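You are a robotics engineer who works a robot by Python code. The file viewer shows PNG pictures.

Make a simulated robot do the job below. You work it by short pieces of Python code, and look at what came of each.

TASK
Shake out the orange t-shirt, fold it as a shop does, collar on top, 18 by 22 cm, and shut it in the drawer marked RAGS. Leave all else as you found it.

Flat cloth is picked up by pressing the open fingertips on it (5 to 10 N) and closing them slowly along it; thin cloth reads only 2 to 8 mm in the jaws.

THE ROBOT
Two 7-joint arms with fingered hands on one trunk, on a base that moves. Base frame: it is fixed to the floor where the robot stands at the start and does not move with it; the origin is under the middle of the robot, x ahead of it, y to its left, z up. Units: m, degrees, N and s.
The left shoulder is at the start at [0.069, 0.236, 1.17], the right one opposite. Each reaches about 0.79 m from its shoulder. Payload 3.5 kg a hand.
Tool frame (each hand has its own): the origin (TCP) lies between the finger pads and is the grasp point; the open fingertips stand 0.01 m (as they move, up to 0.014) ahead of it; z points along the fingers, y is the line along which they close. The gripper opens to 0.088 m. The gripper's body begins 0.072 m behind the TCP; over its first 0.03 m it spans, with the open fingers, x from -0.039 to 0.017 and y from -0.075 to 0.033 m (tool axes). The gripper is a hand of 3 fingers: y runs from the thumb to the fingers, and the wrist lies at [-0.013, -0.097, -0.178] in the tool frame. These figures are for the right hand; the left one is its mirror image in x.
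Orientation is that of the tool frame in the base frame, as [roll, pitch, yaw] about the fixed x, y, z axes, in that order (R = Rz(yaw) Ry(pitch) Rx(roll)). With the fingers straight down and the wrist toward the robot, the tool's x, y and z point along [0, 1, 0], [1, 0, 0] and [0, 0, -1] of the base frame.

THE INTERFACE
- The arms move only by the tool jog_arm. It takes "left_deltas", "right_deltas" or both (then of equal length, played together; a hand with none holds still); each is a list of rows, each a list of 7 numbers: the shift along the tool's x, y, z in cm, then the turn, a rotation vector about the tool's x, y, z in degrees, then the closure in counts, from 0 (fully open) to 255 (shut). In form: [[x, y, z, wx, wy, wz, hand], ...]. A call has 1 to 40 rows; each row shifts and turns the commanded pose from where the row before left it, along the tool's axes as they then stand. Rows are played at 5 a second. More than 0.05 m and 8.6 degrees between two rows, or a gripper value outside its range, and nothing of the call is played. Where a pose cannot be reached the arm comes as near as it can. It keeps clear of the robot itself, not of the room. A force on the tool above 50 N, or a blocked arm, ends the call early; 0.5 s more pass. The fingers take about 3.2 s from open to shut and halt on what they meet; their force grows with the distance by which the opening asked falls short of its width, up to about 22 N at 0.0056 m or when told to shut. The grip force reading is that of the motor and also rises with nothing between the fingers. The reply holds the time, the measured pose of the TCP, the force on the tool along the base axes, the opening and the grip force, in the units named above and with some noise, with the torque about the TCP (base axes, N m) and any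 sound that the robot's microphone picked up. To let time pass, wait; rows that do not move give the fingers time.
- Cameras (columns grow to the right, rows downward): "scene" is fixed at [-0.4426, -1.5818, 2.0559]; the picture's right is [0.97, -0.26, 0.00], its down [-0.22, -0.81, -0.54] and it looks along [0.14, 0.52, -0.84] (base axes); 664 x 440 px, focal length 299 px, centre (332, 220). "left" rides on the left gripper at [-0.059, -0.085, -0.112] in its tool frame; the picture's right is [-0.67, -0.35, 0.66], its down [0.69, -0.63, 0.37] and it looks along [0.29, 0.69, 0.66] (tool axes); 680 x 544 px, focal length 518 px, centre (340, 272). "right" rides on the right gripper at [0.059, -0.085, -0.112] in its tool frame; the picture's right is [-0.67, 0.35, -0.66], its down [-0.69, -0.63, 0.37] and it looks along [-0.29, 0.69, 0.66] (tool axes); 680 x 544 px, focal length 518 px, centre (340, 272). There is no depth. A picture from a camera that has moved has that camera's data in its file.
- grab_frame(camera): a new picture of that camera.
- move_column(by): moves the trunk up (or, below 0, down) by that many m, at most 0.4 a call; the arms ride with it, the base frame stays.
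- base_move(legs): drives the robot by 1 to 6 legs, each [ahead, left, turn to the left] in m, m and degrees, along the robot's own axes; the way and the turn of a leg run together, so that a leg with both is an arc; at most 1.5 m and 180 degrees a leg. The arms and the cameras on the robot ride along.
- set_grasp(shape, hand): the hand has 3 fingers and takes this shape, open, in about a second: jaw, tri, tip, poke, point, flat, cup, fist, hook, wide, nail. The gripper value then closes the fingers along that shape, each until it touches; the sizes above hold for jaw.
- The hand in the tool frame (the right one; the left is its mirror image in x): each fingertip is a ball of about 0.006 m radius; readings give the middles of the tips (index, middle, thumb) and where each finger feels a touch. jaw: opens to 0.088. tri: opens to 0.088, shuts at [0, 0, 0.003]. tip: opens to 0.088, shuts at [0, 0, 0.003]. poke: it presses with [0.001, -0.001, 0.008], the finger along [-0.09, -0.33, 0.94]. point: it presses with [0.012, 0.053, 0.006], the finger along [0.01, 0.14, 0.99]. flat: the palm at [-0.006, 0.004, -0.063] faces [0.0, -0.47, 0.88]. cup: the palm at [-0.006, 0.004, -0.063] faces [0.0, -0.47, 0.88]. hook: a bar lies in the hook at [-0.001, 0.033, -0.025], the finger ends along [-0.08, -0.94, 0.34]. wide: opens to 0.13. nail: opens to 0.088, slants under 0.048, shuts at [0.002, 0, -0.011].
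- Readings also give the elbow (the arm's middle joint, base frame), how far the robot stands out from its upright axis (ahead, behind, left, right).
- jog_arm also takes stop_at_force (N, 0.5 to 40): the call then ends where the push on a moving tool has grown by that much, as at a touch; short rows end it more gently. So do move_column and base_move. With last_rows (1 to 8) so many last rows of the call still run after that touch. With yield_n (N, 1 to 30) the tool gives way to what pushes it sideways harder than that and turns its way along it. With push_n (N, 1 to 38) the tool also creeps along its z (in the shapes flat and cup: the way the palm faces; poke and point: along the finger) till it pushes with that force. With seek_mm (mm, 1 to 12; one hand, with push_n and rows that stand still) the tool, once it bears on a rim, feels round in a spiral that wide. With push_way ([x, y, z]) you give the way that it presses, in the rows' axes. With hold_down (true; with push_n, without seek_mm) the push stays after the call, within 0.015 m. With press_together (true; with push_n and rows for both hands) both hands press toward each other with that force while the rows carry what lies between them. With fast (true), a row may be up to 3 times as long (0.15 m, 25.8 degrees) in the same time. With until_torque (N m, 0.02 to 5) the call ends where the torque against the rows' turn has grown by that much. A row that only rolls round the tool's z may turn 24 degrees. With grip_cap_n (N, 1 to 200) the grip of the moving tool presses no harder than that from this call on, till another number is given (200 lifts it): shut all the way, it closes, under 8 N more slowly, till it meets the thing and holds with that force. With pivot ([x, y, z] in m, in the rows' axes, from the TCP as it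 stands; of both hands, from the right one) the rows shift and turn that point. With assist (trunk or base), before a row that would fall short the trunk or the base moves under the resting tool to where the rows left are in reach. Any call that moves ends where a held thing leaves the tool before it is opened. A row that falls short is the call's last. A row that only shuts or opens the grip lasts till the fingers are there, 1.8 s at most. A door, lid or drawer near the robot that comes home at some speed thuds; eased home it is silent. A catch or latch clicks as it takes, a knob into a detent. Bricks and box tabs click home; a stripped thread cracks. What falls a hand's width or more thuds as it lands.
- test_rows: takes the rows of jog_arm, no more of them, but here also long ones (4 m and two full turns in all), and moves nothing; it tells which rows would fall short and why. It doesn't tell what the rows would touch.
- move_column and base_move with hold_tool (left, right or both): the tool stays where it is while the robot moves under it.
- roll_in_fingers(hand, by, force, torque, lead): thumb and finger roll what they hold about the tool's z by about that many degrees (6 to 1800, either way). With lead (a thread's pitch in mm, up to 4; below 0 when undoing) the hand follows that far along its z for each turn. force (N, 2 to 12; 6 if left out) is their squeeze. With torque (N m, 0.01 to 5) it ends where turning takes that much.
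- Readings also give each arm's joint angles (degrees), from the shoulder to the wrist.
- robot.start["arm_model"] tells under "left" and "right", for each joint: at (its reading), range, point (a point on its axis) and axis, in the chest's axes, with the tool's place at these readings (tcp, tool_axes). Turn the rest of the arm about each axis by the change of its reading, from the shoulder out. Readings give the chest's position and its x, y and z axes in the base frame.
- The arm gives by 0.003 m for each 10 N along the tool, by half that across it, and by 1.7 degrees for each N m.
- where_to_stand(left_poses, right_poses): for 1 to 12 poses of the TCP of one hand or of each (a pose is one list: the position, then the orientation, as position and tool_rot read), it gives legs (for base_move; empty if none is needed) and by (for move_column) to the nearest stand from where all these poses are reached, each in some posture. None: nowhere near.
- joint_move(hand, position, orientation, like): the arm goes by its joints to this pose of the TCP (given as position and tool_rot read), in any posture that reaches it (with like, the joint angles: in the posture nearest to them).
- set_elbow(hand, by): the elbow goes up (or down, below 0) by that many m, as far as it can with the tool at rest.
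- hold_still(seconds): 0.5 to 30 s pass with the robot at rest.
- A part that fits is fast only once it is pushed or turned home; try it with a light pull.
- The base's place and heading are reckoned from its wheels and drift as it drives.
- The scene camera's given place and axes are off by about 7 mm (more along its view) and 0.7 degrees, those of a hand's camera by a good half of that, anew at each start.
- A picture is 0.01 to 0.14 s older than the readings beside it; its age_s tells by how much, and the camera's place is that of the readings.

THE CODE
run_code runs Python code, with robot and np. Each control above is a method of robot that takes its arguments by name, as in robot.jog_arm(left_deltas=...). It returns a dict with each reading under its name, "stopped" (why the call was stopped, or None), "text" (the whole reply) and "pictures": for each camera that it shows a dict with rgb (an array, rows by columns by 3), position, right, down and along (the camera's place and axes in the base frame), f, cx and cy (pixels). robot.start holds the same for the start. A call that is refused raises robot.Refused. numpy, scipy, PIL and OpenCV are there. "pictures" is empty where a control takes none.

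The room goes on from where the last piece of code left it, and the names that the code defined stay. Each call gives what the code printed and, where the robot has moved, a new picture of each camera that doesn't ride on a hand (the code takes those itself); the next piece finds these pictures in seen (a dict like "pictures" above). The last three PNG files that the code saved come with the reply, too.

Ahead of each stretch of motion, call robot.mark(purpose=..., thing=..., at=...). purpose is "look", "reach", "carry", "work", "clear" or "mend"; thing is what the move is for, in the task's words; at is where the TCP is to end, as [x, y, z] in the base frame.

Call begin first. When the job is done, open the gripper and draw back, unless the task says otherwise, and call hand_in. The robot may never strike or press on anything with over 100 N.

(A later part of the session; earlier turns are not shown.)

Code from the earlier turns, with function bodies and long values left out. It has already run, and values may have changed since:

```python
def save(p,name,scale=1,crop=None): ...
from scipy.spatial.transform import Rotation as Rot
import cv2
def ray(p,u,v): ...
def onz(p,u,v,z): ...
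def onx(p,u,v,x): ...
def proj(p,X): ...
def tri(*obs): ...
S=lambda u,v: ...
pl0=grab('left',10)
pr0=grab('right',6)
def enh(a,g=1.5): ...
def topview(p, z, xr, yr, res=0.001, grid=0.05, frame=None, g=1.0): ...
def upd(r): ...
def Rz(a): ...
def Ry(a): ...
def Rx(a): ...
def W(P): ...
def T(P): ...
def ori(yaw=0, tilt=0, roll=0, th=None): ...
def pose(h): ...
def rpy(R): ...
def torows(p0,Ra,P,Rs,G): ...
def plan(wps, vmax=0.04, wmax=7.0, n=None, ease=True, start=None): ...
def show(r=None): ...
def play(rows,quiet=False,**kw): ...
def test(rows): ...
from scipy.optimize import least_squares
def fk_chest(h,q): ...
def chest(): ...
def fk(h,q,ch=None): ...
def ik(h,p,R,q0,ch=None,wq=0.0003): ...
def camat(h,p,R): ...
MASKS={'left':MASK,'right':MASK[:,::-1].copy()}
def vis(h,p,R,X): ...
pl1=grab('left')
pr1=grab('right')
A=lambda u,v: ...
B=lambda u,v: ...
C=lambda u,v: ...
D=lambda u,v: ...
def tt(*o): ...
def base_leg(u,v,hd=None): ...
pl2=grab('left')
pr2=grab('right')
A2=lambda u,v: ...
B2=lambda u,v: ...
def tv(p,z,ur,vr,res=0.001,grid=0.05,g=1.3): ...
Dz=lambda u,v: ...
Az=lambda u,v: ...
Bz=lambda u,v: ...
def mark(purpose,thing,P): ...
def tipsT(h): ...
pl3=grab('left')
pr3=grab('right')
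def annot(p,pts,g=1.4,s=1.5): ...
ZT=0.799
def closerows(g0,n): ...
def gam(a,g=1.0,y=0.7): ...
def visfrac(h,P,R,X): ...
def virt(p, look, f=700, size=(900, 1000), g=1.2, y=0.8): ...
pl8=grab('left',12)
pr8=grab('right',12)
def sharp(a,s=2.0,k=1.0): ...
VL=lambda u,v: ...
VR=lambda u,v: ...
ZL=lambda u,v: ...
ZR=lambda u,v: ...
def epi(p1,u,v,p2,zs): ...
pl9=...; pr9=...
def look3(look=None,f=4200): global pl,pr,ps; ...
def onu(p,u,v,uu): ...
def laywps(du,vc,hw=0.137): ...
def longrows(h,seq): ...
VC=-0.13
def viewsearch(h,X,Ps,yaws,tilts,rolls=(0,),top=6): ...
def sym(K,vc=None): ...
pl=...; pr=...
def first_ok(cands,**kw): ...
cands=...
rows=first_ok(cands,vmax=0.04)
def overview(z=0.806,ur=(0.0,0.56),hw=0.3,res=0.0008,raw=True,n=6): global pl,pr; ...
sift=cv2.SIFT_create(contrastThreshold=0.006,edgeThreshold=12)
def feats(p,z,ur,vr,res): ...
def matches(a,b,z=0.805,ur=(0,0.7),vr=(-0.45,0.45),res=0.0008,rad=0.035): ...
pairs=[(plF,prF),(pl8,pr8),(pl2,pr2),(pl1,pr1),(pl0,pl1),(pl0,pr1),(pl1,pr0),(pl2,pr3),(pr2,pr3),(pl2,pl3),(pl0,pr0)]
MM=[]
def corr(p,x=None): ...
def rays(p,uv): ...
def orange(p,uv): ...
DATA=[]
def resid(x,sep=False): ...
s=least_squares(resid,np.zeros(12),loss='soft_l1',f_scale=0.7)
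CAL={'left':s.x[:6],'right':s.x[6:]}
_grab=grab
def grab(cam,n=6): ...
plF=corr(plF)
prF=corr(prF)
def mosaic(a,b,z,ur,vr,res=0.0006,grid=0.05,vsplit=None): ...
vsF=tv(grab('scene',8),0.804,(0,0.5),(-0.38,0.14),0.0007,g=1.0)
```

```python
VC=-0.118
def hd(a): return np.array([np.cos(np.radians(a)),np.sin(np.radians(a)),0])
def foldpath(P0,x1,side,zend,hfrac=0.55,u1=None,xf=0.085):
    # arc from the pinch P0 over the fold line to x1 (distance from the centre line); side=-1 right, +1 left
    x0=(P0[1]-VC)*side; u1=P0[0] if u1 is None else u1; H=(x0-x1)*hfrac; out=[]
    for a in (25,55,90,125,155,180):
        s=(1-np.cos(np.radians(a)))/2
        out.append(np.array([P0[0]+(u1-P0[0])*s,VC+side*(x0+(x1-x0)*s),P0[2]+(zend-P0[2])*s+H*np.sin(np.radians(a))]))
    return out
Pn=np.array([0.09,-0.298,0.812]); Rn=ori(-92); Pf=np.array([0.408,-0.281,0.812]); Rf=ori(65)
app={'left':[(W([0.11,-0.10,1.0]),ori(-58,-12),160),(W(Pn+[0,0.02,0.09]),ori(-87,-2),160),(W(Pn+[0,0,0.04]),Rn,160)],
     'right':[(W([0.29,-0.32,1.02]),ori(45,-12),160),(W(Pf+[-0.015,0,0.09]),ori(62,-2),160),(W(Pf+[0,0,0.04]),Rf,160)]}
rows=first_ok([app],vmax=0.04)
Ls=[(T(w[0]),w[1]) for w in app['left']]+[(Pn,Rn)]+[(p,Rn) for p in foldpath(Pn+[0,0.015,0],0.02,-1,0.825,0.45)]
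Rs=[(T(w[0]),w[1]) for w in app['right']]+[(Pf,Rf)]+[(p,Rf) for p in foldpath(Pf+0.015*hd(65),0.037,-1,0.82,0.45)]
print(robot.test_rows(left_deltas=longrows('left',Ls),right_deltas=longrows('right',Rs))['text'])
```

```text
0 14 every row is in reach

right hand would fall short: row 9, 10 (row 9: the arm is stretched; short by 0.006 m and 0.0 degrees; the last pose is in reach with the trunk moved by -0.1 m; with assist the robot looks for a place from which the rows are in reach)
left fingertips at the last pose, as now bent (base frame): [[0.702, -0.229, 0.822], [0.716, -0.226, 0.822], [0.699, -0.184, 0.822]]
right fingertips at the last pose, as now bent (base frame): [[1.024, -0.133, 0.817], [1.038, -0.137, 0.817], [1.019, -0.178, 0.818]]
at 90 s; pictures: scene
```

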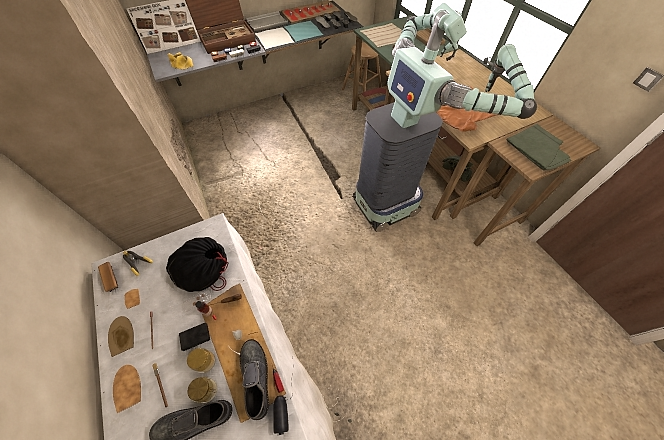

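```python
Rf=ori(60)
app={'left':[(W([0.11,-0.10,1.0]),ori(-58,-12),160),(W(Pn+[0,0.02,0.09]),ori(-87,-2),160),(W(Pn+[0,0,0.04]),Rn,160)],
     'right':[(W([0.29,-0.32,1.02]),ori(43,-12),160),(W(Pf+[-0.015,0,0.09]),ori(58,-2),160),(W(Pf+[0,0,0.04]),Rf,160)]}
rows=first_ok([app],vmax=0.04)
def pretips(targets,z=0.805):
    out=[]
    for h,P in targets.items():
        t=tipsT(h)-T(pose(h)[0])+P; t[:,2]=z; out+=list(t)
    return out
def checkpics(pts):
    global pl,pr
    pl=grab('left',4); pr=grab('right',4); save(annot(pl,pts,1.35),'l.png'); save(annot(pr,pts,1.1),'r.png')
if rows:
    mark('reach','orange t-shirt right side',Pf)
    r=play(rows); pts=pretips({'left':Pn,'right':Pf}); print(np.round(pts,3)); checkpics(pts)
    save(np.hstack([tv(pl,0.808,(0.0,0.25),(-0.4,-0.15),0.0004,g=1.35),tv(pr,0.803,(0.3,0.55),(-0.4,-0.15),0.0004,g=1.1)]),'t.png')
```

```text
0 14 every row is in reach

left T [ 0.0919 -0.298   0.8527] rot [-179.9, 0.1, 10.4] F [0.0, 0.7, 0.3] w 0.0308 gf 0.1 elbowT [0.043 0.071 0.962] q [55.5, 5.4, -56.7, 94.9, 76.7, -85.6, 14.8]
right T [ 0.409  -0.2813  0.8511] rot [179.9, -0.2, 161.5] F [-1.8, -2.0, 1.5] w 0.0325 gf 0.1 elbowT [ 0.082 -0.396  1.017] q [62.1, 16.1, -1.6, 45.0, 74.4, -90.5, -27.4]
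clock 93.6 stopped None base [0.3702, -0.2701, 11.9] chest [0.3823, -0.2671, 1.1595] [-0.236, 0.219]
  > left joints allow a turn about the tool's z of: [80.0, -70.0]
  > right joints allow a turn about the tool's z of: [60.0, -10.0]
[[ 0.084 -0.32   0.805]
 [ 0.099 -0.32   0.805]
 [ 0.091 -0.275  0.805]
 [ 0.415 -0.26   0.805]
 [ 0.427 -0.267  0.805]
 [ 0.396 -0.301  0.805]]
Traceback (most recent call last):
  File "code39", line 17, in <module>
    save(np.hstack([tv(pl,0.808,(0.0,0.25),(-0.4,-0.15),0.0004,g=1.35),tv(pr,0.803,(0.3,0.55),(-0.4,-0.15),0.0004,g=1.1)]),'t.png')
         ~~~~~~~~~^^^^^^^^^^^^^^^^^^^^^^^^^^^^^^^^^^^^^^^^^^^^^^^^^^^^^^^^^^^^^^^^^^^^^^^^^^^^^^^^^^^^^^^^^^^^^^^^^^^^^^^^
ValueError: all the input array dimensions except for the concatenation axis must match exactly, but along dimension 0, the array at index 0 has size 625 and the array at index 1 has size 626
at 94 s; pictures: scene, l.png, r.png
```

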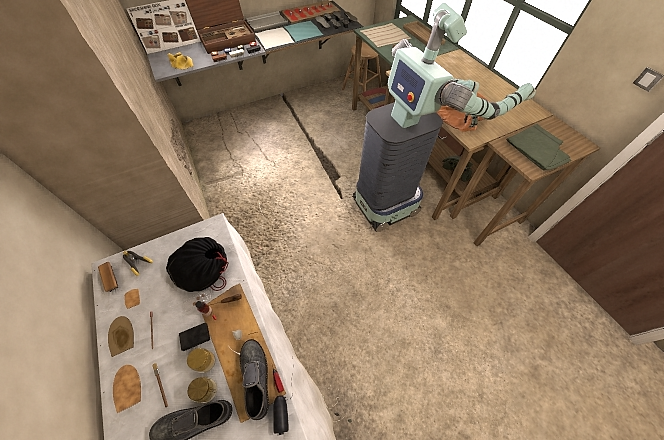

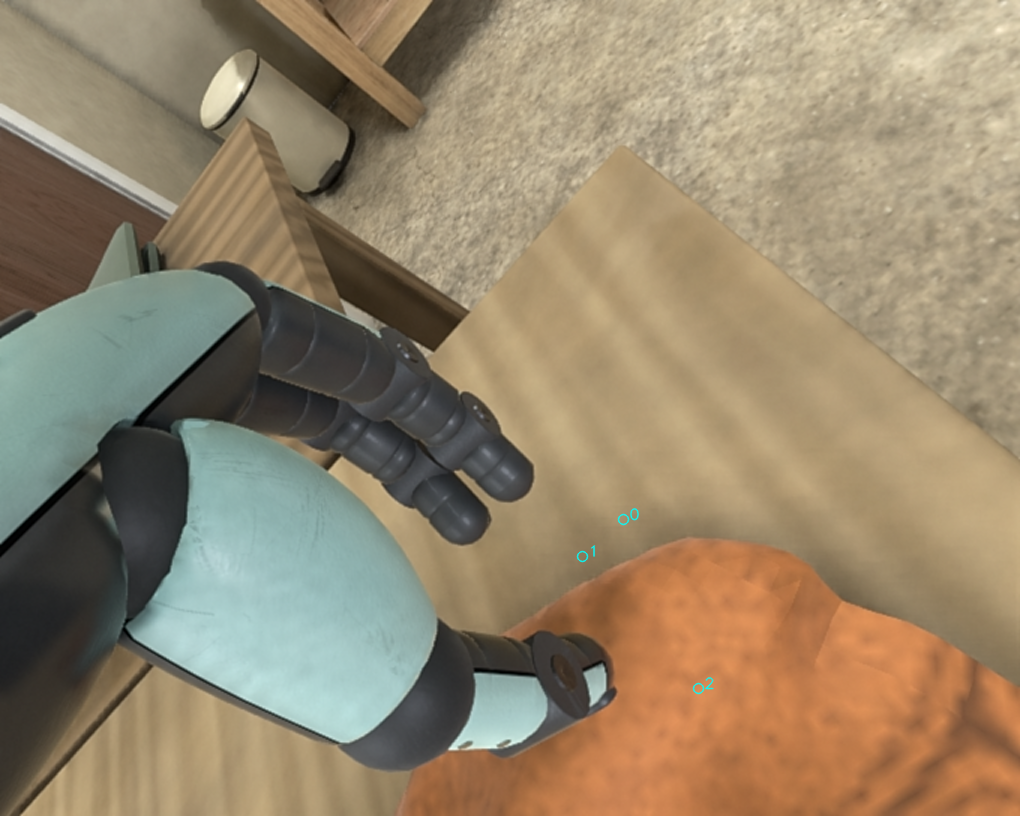

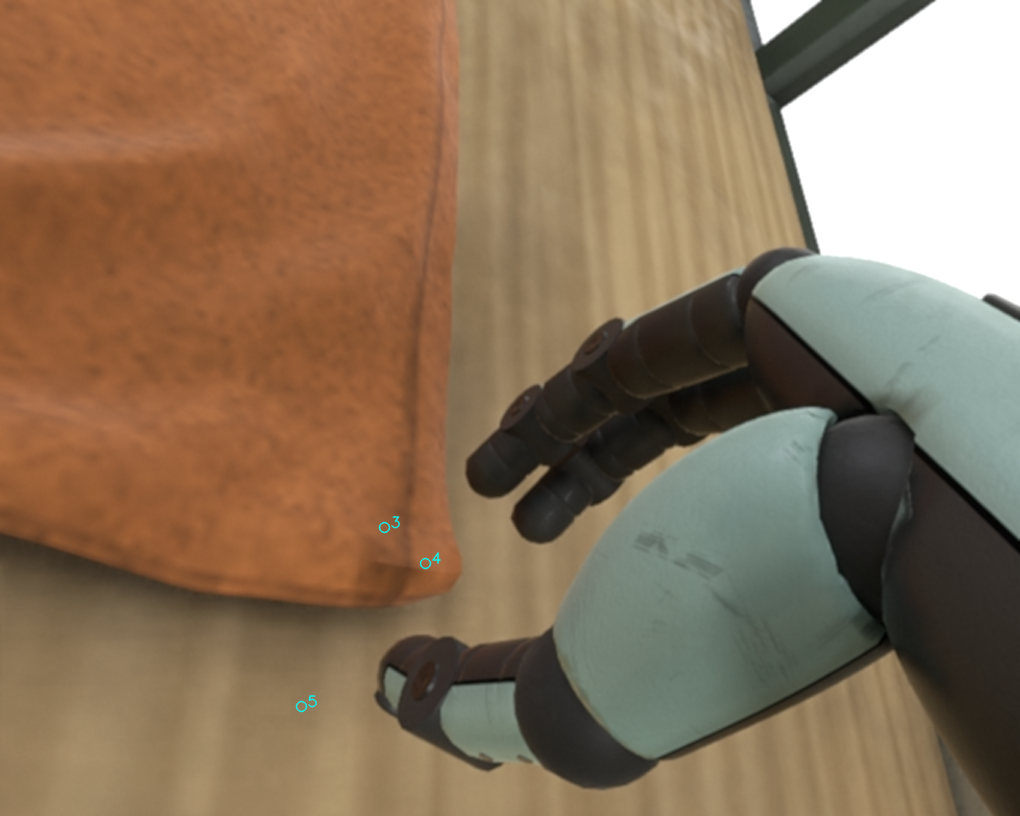

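```python
print([T(onz(pr,u/1.5,v/1.5,0.804)).round(3) for u,v in[(0,532),(200,590),(330,605),(458,585),(447,450)]])
Pf=np.array([0.406,-0.272,0.814]); Pn=np.array([0.09,-0.299,0.816])
def pinchrows(g0,dy,n=8,down=0.4):
    gs=np.linspace(g0,255,n+1)[1:]
    return [[0,0,down,0,0,0,g0]]+[[0,0,0,0,0,0,g0]]*2+[[0,dy/n,0,0,0,0,int(round(g))] for g in gs]+[[0,0,0,0,0,0,255]]*2
mark('reach','orange t-shirt right side',Pf)
r=play(plan({'left':[(W(Pn),Rn,160)],'right':[(W(Pf),Rf,160)]},vmax=0.02),quiet=True)
mark('work','fold the orange t-shirt',Pf+0.014*hd(60))
r=play({'left_deltas':pinchrows(160,-1.2),'right_deltas':pinchrows(160,1.3)},push_n=6)
checkpics([])
```

```text
[array([ 0.337, -0.275,  0.804]), array([ 0.373, -0.28 ,  0.804]), array([ 0.402, -0.28 ,  0.804]), array([ 0.438, -0.27 ,  0.804]), array([ 0.434, -0.234,  0.804])]
left T [ 0.089  -0.288   0.8086] rot [-180.0, 0.2, 9.9] F [-0.6, -0.1, 8.5] w 0.0046 gf 21.6 elbowT [0.026 0.081 0.943] q [50.7, 6.5, -58.9, 92.2, 73.1, -79.7, 7.7]
right T [ 0.4125 -0.2603  0.8103] rot [179.7, 0.1, 162.5] F [-0.8, 0.0, 7.6] w 0.0046 gf 22.2 elbowT [ 0.09  -0.375  1.03 ] q [65.8, 13.0, -2.5, 30.6, 71.5, -79.1, -39.1]
clock 97.7 stopped None base [0.3702, -0.2701, 11.9] chest [0.38, -0.2671, 1.1596] [-0.236, 0.219]
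  > left_mean force: [-0.36, -0.77, 7.31]
  > left_touch: [[-0.0049, 0.0073, 0.0089], -, -]
  > right_mean force: [-2.21, 0.11, 7.04]
  > left joints allow a turn about the tool's z of: [80.0, -60.0]
  > right joints allow a turn about the tool's z of: [80.0, 0.0]
at 98 s; pictures: scene, l.png, r.png
```

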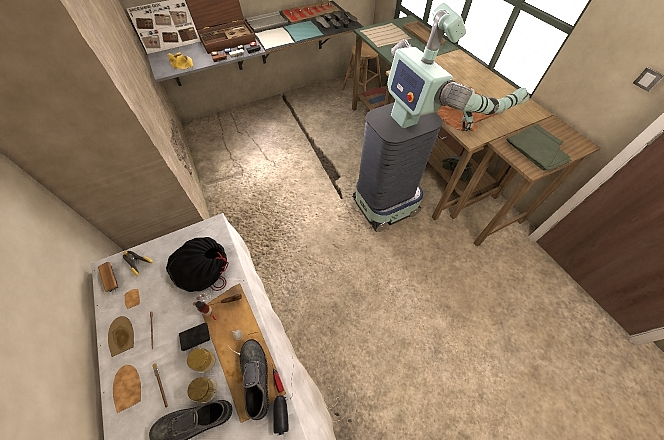

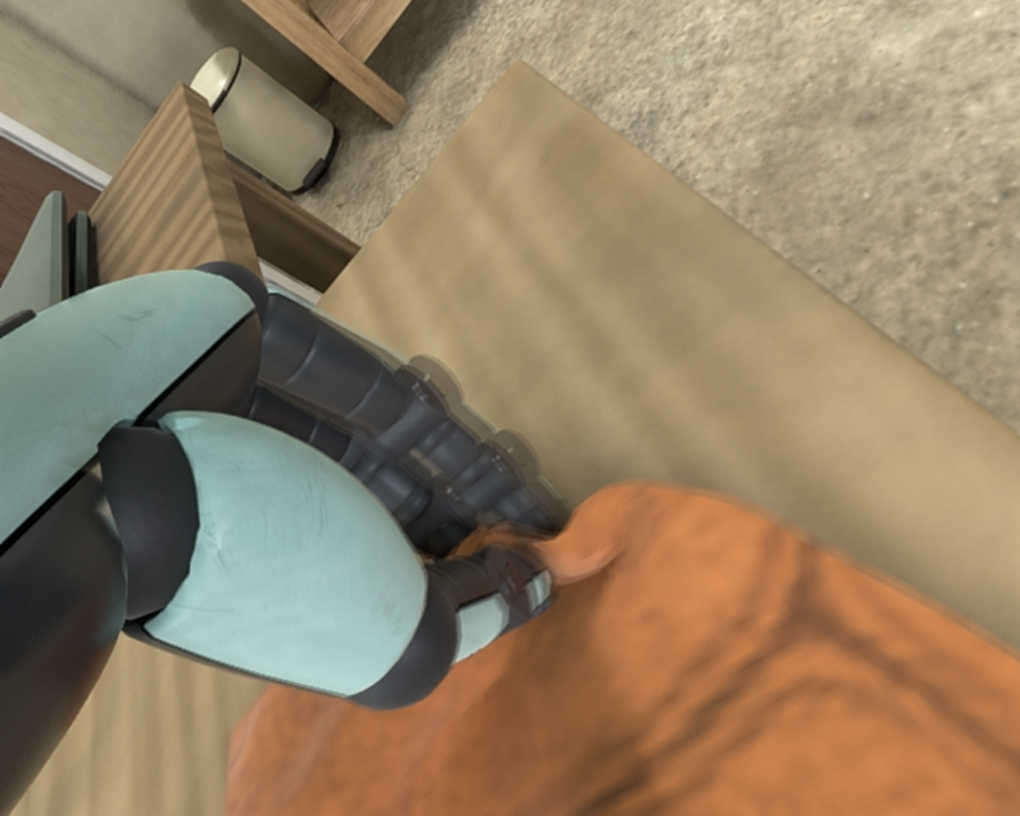

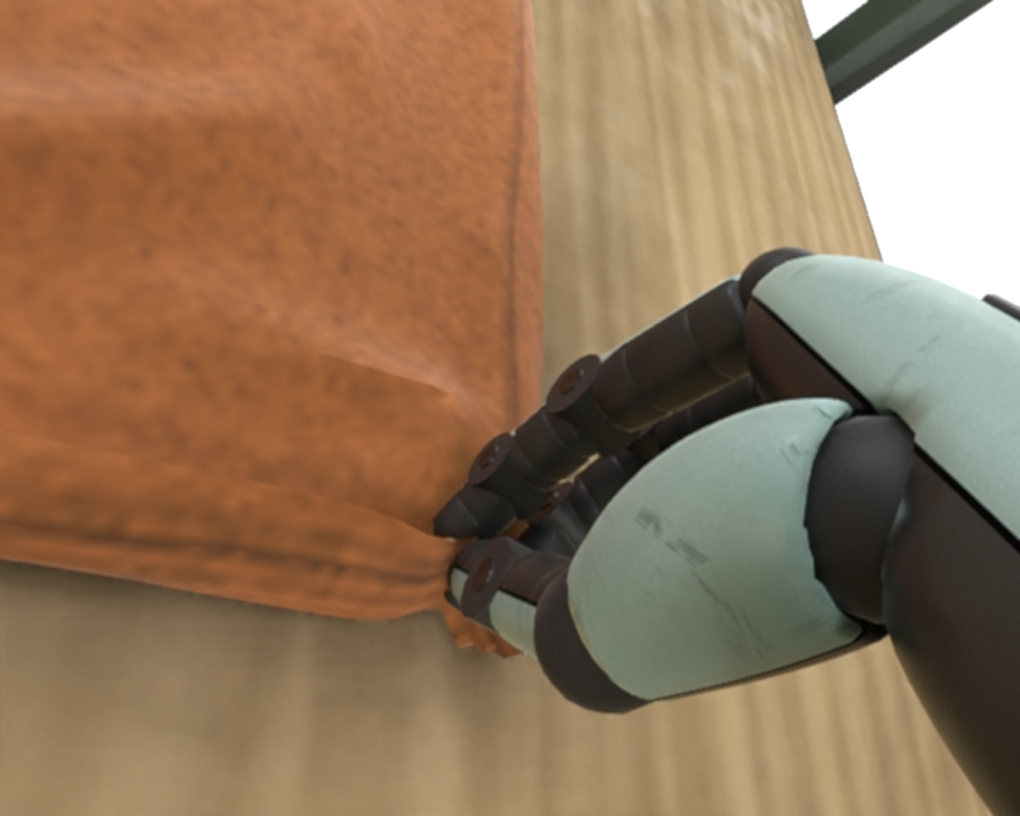

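```python
Pn=T(pose('left')[0]); Pf=T(pose('right')[0])
pn=foldpath(Pn,0.022,-1,0.824,0.46); pf=foldpath(Pf,0.047,-1,0.819,0.46)
rolls=[-1,-3,-5,-7,-9,-10]
wp={'left':[(W(p),Rn,255) for p in pn],'right':[(W(p),ori(60,0,ro),255) for p,ro in zip(pf,rolls)]}
rows=first_ok([wp],vmax=0.018)
if rows:
    mark('work','fold the orange t-shirt',pf[-1])
    r=play(rows); 
    checkpics([[u,VC-0.09,0.808] for u in np.arange(0.03,0.45,0.05)])
    save(tv(grab('scene',6),0.808,(0,0.5),(-0.38,0.14),0.0007,g=1.0),'s.png')
```

```text
0 15 every row is in reach

left T [ 0.0908 -0.1391  0.8203] rot [179.9, -0.2, 9.9] F [-0.2, 0.7, 1.2] w 0.0024 gf 22.1 elbowT [-0.005  0.217  0.941] q [40.2, 30.5, -50.9, 115.6, 83.2, -84.1, 3.4]
right T [ 0.4122 -0.1654  0.8164] rot [-179.7, 10.1, 161.6] F [-1.9, -0.6, 2.5] w 0.0018 gf 22.0 elbowT [ 0.073 -0.334  1.004] q [62.5, 5.1, -12.3, 43.9, 56.4, -70.5, -26.3]
clock 102.3 stopped None base [0.3702, -0.2701, 11.9] chest [0.3819, -0.2659, 1.1594] [-0.236, 0.219]
  > left joints allow a turn about the tool's z of: [140.0, -100.0]
  > right joints allow a turn about the tool's z of: [100.0, -10.0]
at 102 s; pictures: scene, l.png, r.png, s.png
```

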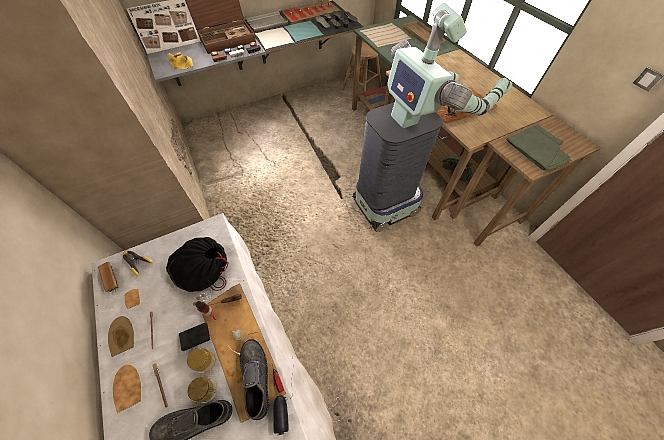

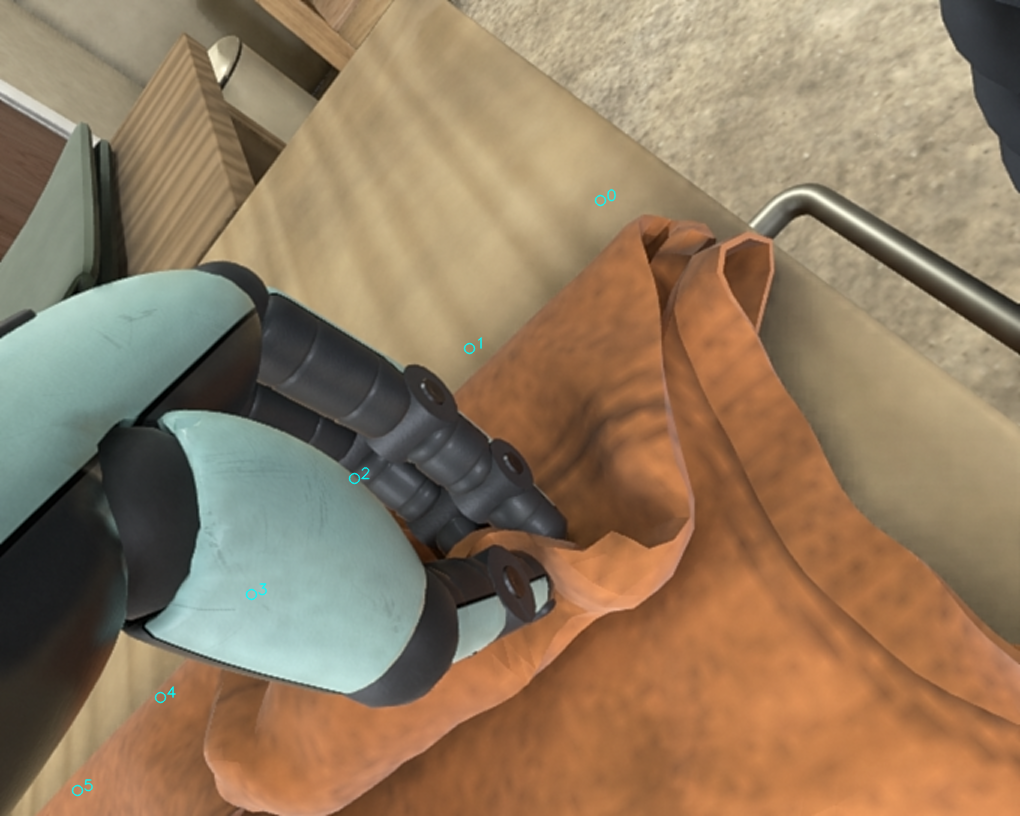

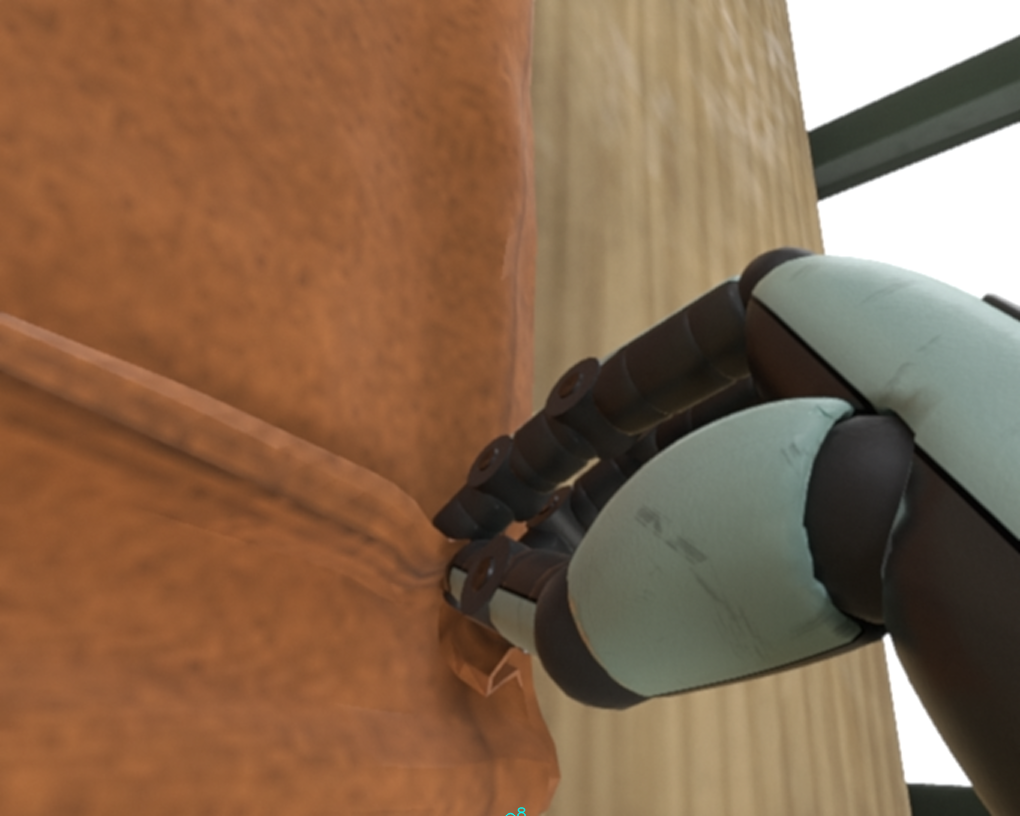

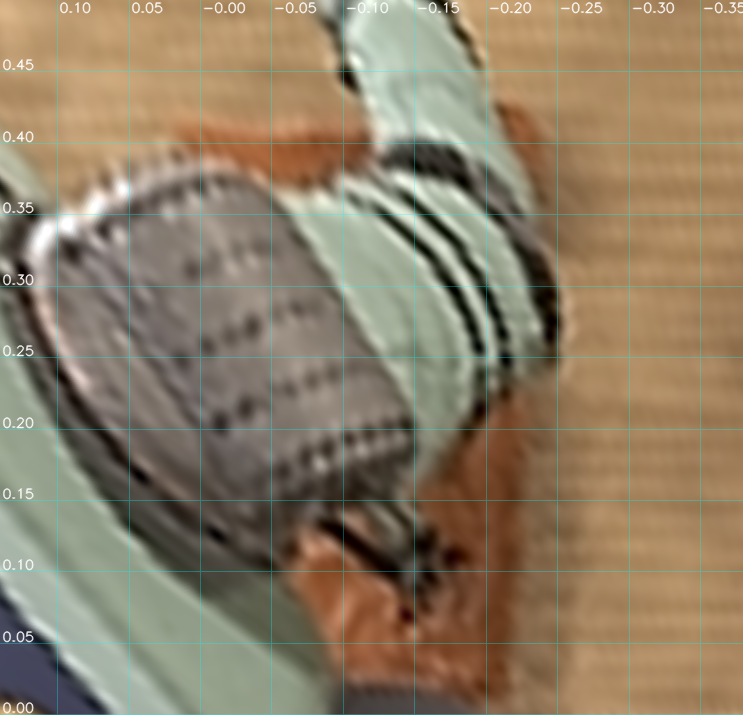

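```python
for z in(0.806,0.812,0.818):
    print(z,'L',[T(onz(pl,u/1.5,v/1.5,z))[:2].round(3).tolist() for u,v in[(640,215),(550,300),(460,385),(190,660),(45,816)]],'R',[T(onz(pr,u/1.5,v/1.5,z))[:2].round(3).tolist() for u,v in[(557,780),(540,816),(0,816),(0,315),(390,480)]])
ps=grab('scene',8)
print('table corner scene',)
save(tv(ps,0.799,(-0.05,0.8),(-0.55,0.55),0.001,g=1.0),'s.png')
print([T(onz(pl,u/1.5,v/1.5,ZT))[:2].round(3).tolist() for u,v in[(450,0),(1020,425),(390,0),(212,258)]])
```

```text
0.806 L [[0.026, -0.196], [0.056, -0.199], [0.088, -0.203], [0.216, -0.212], [0.306, -0.215]] R [[0.447, -0.202], [0.441, -0.208], [0.344, -0.204], [0.329, -0.147], [0.395, -0.151]]
0.812 L [[0.027, -0.189], [0.055, -0.192], [0.086, -0.196], [0.207, -0.204], [0.293, -0.207]] R [[0.439, -0.201], [0.434, -0.207], [0.342, -0.204], [0.327, -0.149], [0.39, -0.154]]
0.818 L [[0.027, -0.182], [0.053, -0.185], [0.083, -0.189], [0.198, -0.196], [0.28, -0.199]] R [[0.431, -0.201], [0.426, -0.207], [0.34, -0.203], [0.326, -0.152], [0.385, -0.156]]
table corner scene
[[0.012, -0.38], [0.012, -0.104], [0.027, -0.436], [0.176, -0.423]]
at 102 s; pictures: s.png
```

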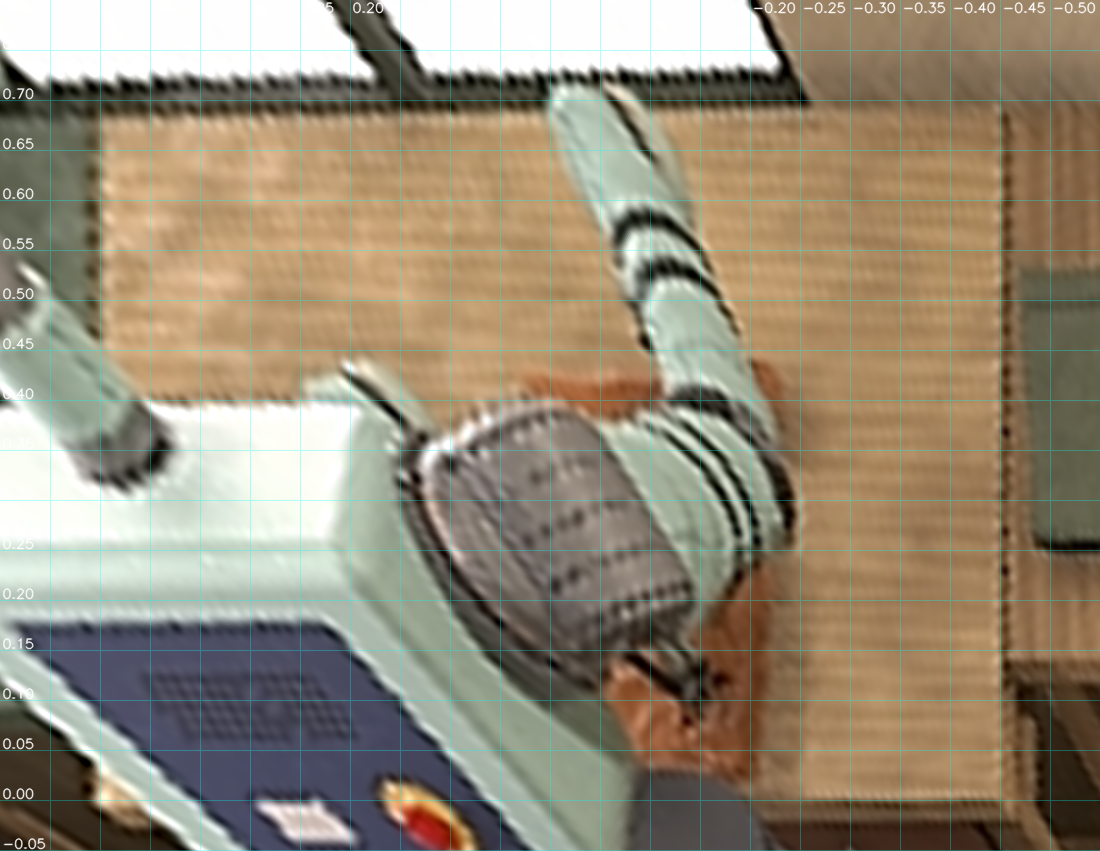

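```python
Pn=T(pose('left')[0]); Pf=T(pose('right')[0])
mark('work','fold the orange t-shirt',[0.412,-0.145,0.817])
r=play(plan({'left':[(W(Pn+[0,-0.001,0.001]),Rn,255),(W(Pn+[0,-0.002,-0.001]),Rn,255)],'right':[(W([0.413,-0.155,0.823]),ori(60,0,-11),255),(W([0.413,-0.145,0.817]),ori(60,0,-12),255)]},vmax=0.01,ease=False),quiet=True)
Pn=T(pose('left')[0]); Pf=T(pose('right')[0])
mark('clear','orange t-shirt',[0.2,-0.2,1.03])
r=play({'left_deltas':[[0,0,0,0,0,0,195]],'right_deltas':[[0,0,0,0,0,0,195]]},quiet=True)
wp={'left':[(W(Pn+[0,0.004,0.045]),Rn,185),(W([0.14,-0.05,0.95]),ori(-70,-8),170),(W([0.22,0.06,1.03]),ori(-50,-16),160)],
    'right':[(W(Pf+[-0.008,0.004,0.045]),ori(60,0,-10),185),(W([0.30,-0.19,0.96]),ori(48,-8,-4),170),(W([0.15,-0.24,1.04]),ori(35,-20),160)]}
rows=first_ok([wp],vmax=0.04)
if rows:
    r=play(rows); overview(0.808,(0,0.52),0.26,0.0007)
```

```text
0 12 every row is in reach

left T [0.2201 0.0595 1.0298] rot [-163.9, 0.3, 52.2] F [-0.8, -0.1, -0.5] w 0.0301 gf 0.0 elbowT [0.034 0.32  1.142] q [68.8, 63.8, -40.3, 110.4, 120.4, -105.7, 42.4]
right T [ 0.1496 -0.2408  1.0396] rot [-160.1, 0.0, 137.2] F [-0.5, -0.6, 0.9] w 0.0318 gf 0.0 elbowT [ 0.076 -0.519  1.111] q [71.0, 47.8, -36.8, 122.8, 127.9, -133.6, 93.9]
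clock 108.0 stopped None base [0.3702, -0.2701, 11.9] chest [0.3819, -0.2658, 1.1588] [-0.236, 0.219]
  > left joints allow a turn about the tool's z of: [60.0, -140.0]
  > right joints allow a turn about the tool's z of: [110.0, -70.0]
at 108 s; pictures: scene, t.png, l.png, r.png
```

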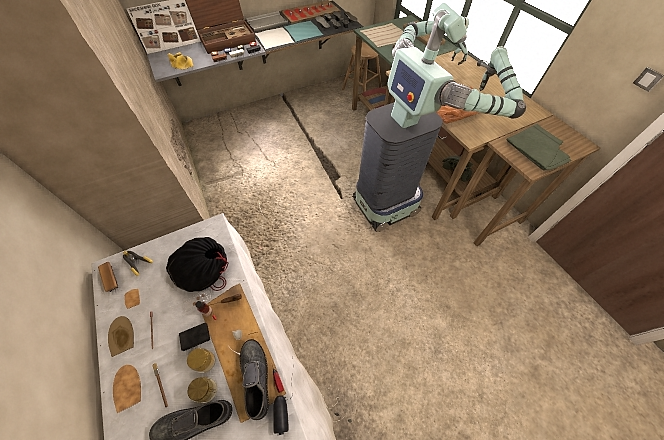

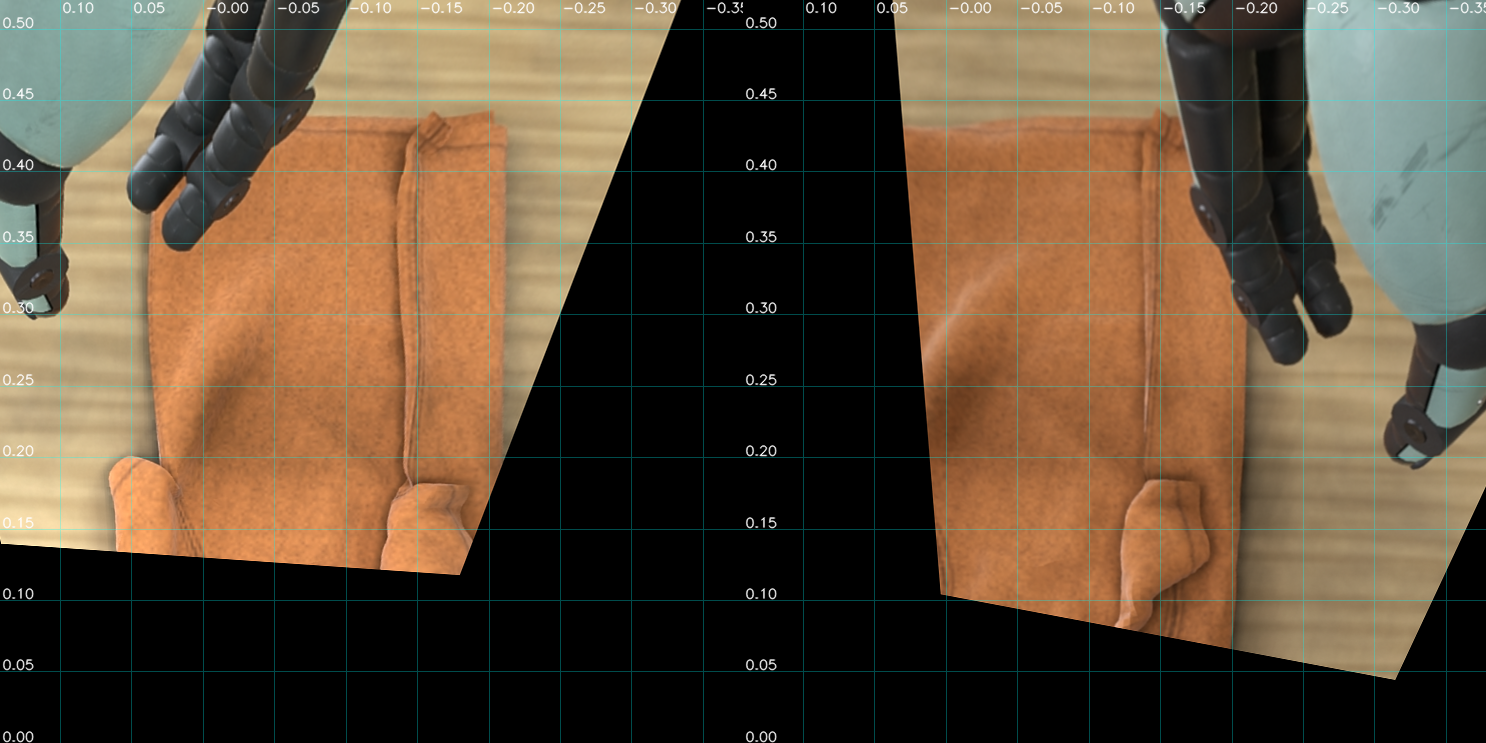

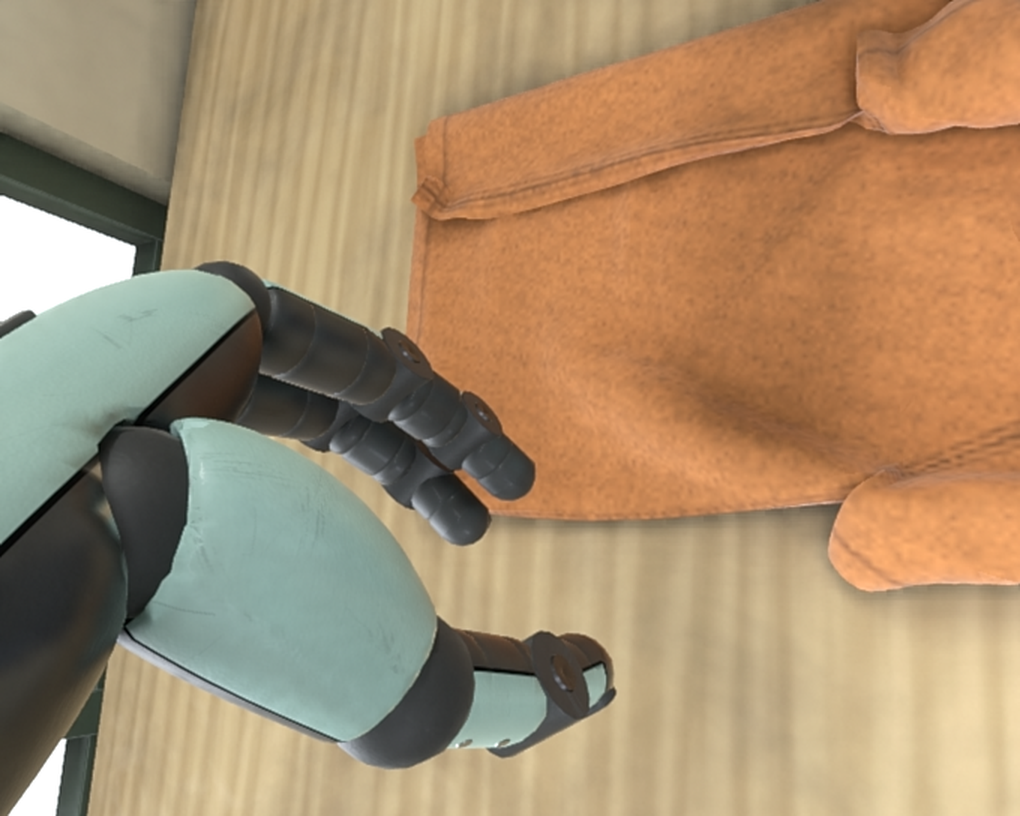

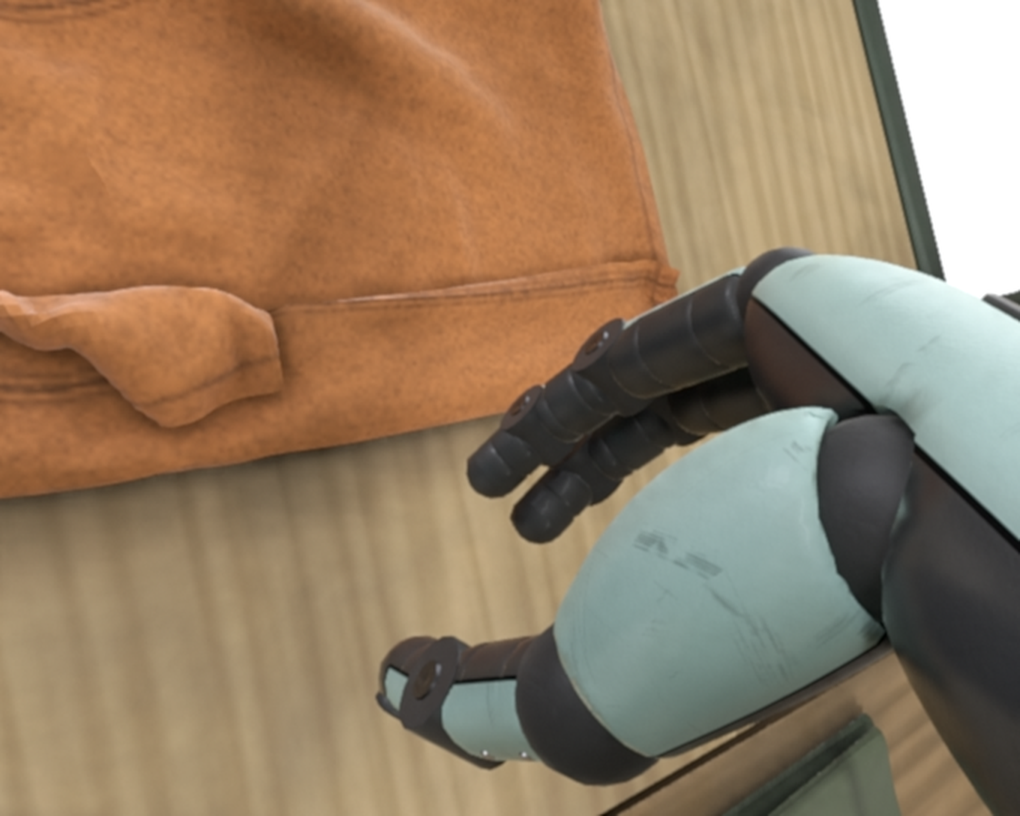

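```python
Pn=np.array([0.092,0.054,0.816]); Rn=ori(92); Pf=np.array([0.404,0.028,0.814]); Rf=ori(-60)
app={'right':[(W([0.12,-0.10,0.98]),ori(62,-10),160),(W(Pn+[0,-0.02,0.085]),ori(87,-2),160),(W(Pn+[0,0,0.04]),Rn,160)],
     'left':[(W([0.31,0.05,0.98]),ori(-54,-9),160),(W(Pf+[-0.012,0.003,0.085]),ori(-59,-2),160),(W(Pf+[0,0,0.04]),Rf,160)]}
rows=first_ok([app],vmax=0.04)
if rows:
    mark('reach','orange t-shirt left side',Pf)
    r=play(rows); pts=pretips({'right':Pn,'left':Pf}); print(np.round(pts,3)); checkpics(pts)
    save(np.hstack([tv(pr,0.81,(0.0,0.2501),(-0.1,0.15),0.0004,g=1.1)[:620],tv(pl,0.804,(0.3,0.5501),(-0.1,0.15),0.0004,g=1.35)[:620]]),'t.png')
```

```text
0 12 every row is in reach

left T [0.4045 0.0285 0.8546] rot [-179.7, 0.0, 42.0] F [0.2, 0.5, 0.2] w 0.0301 gf 0.0 elbowT [0.084 0.186 1.04 ] q [63.9, 29.5, -31.3, 48.9, 96.9, -78.3, -24.6]
right T [0.0932 0.0543 0.8565] rot [179.8, 0.2, -166.2] F [-2.3, -2.8, 0.9] w 0.0318 gf 0.0 elbowT [ 0.047 -0.318  0.972] q [58.3, 3.3, -57.9, 91.6, 76.6, -83.2, 14.4]
clock 111.6 stopped None base [0.3702, -0.2701, 11.9] chest [0.3819, -0.2651, 1.1593] [-0.236, 0.219]
  > left joints allow a turn about the tool's z of: [10.0, -120.0]
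  > right joints allow a turn about the tool's z of: [70.0, -70.0]
[[0.086 0.076 0.805]
 [0.1   0.076 0.805]
 [0.094 0.03  0.805]
 [0.411 0.007 0.805]
 [0.424 0.014 0.805]
 [0.393 0.048 0.805]]
at 112 s; pictures: scene, l.png, r.png, t.png
```

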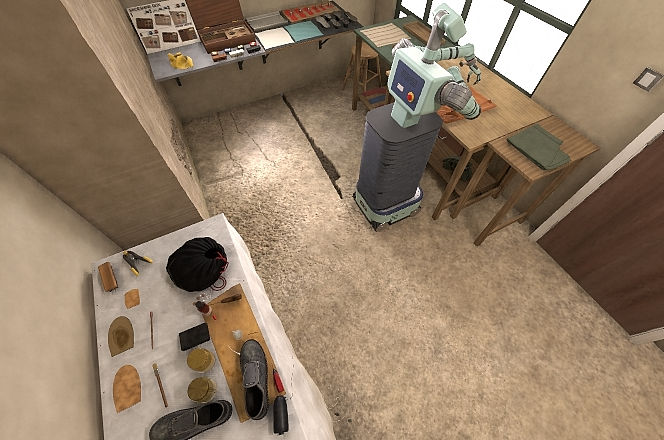

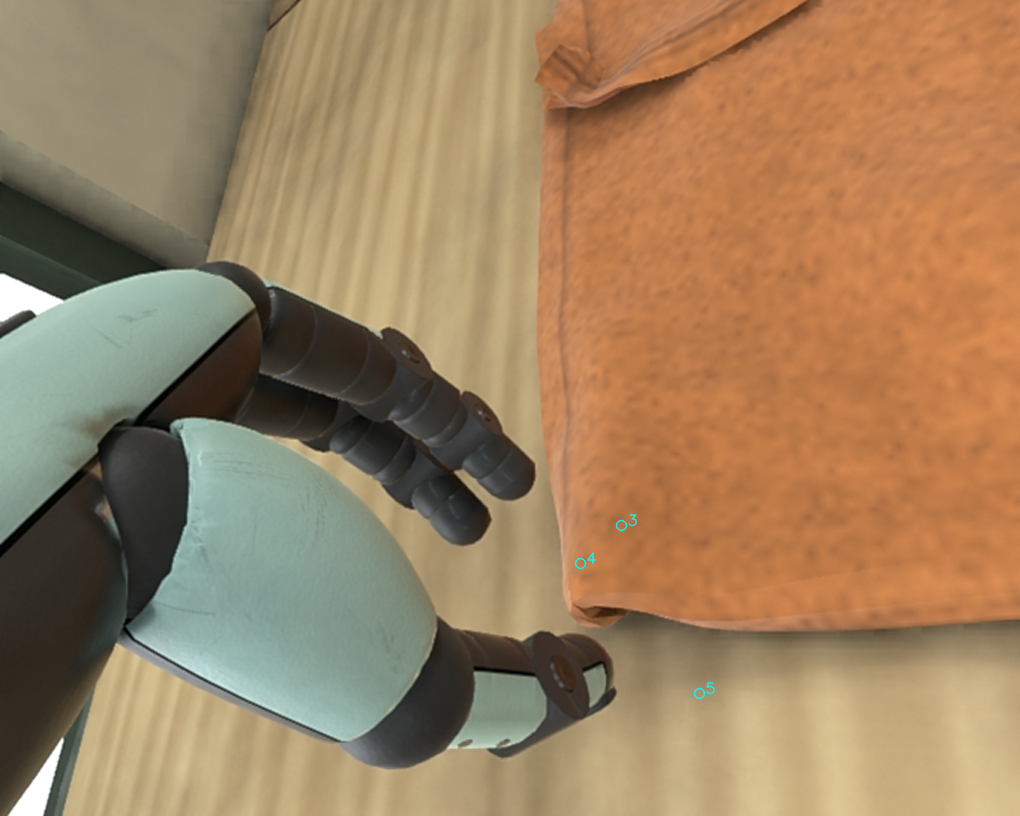

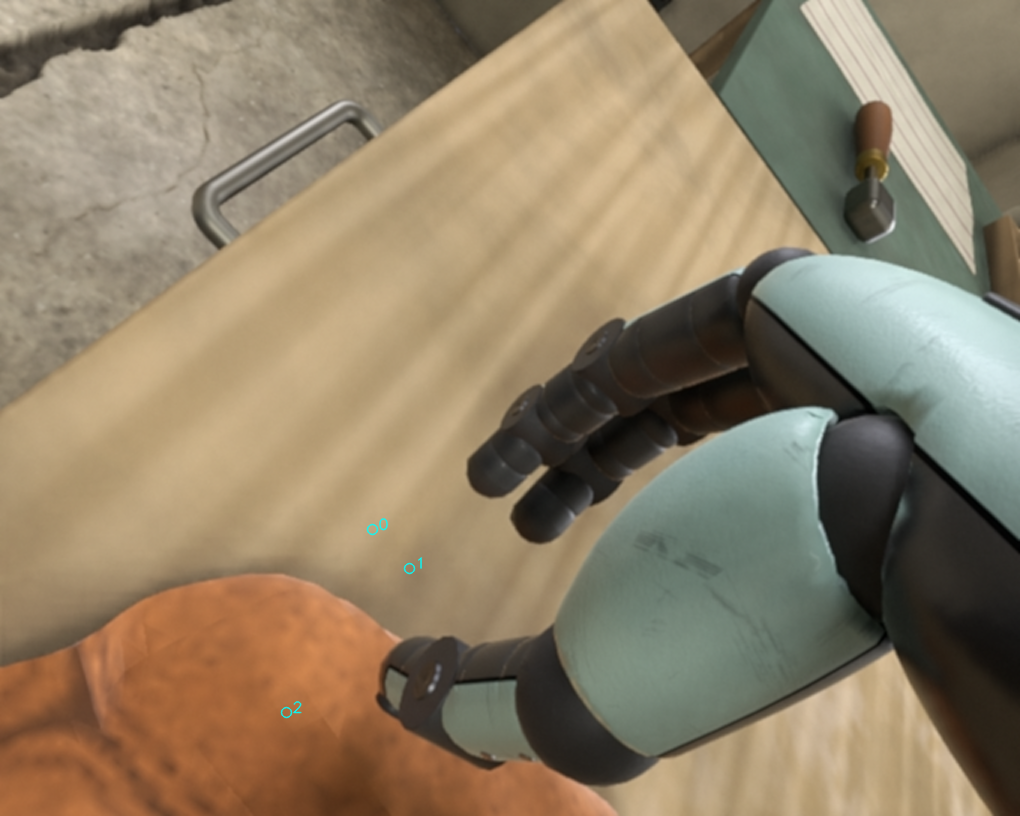

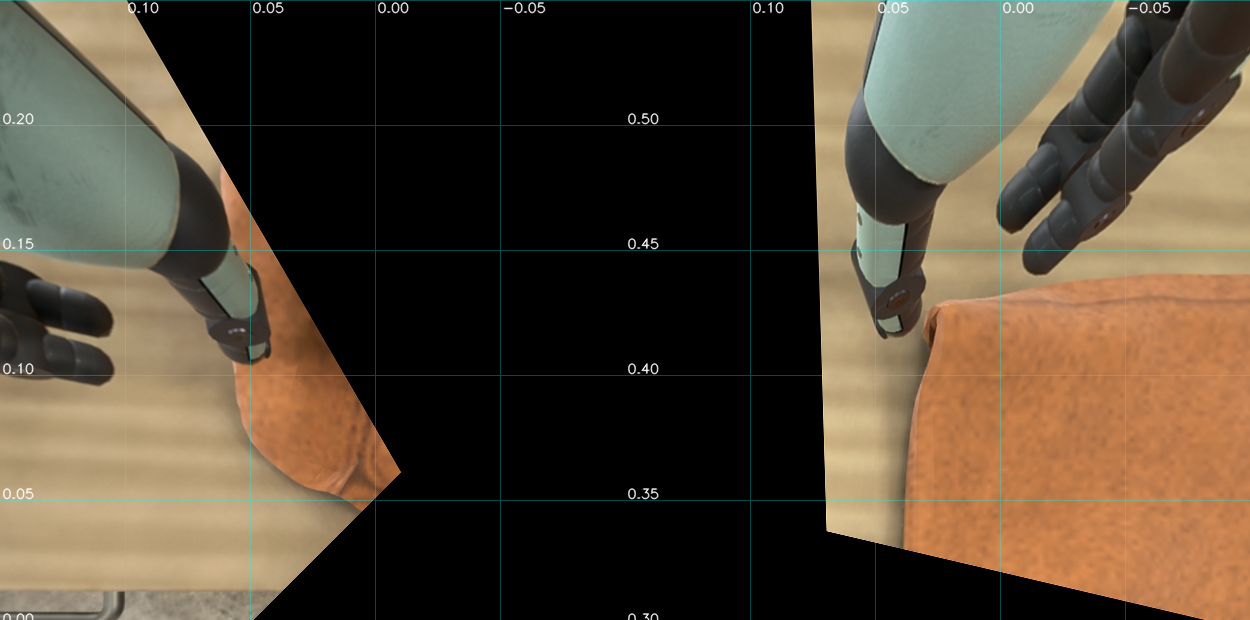

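```python
Pf=np.array([0.397,0.027,0.814]); Pn=np.array([0.092,0.052,0.816])
mark('reach','orange t-shirt left side',Pf)
r=play(plan({'right':[(W(Pn),Rn,160)],'left':[(W(Pf),Rf,160)]},vmax=0.02),quiet=True)
mark('work','fold the orange t-shirt',Pf+0.013*hd(-60))
r=play({'right_deltas':pinchrows(160,-1.2),'left_deltas':pinchrows(160,1.3)},push_n=6)
checkpics([])
```

```text
left T [0.4037 0.0146 0.8108] rot [179.8, -0.3, 41.9] F [0.9, 1.5, 5.4] w 0.0063 gf 21.9 elbowT [0.084 0.163 1.027] q [63.0, 24.6, -31.0, 41.2, 94.1, -72.1, -32.5]
right T [0.0913 0.0397 0.8095] rot [179.6, -0.3, -166.2] F [-0.8, -0.7, 4.9] w 0.0066 gf 22.1 elbowT [ 0.03  -0.333  0.951] q [52.9, 5.0, -60.1, 89.4, 73.2, -77.4, 7.7]
clock 115.8 stopped None base [0.3702, -0.2701, 11.9] chest [0.3804, -0.2661, 1.1594] [-0.236, 0.219]
  > left_mean force: [-1.53, 1.09, 6.29]
  > right_mean force: [-0.28, -0.53, 4.29]
  > left joints allow a turn about the tool's z of: [10.0, -120.0]
  > right joints allow a turn about the tool's z of: [60.0, -70.0]
at 116 s; pictures: scene, l.png, r.png
```

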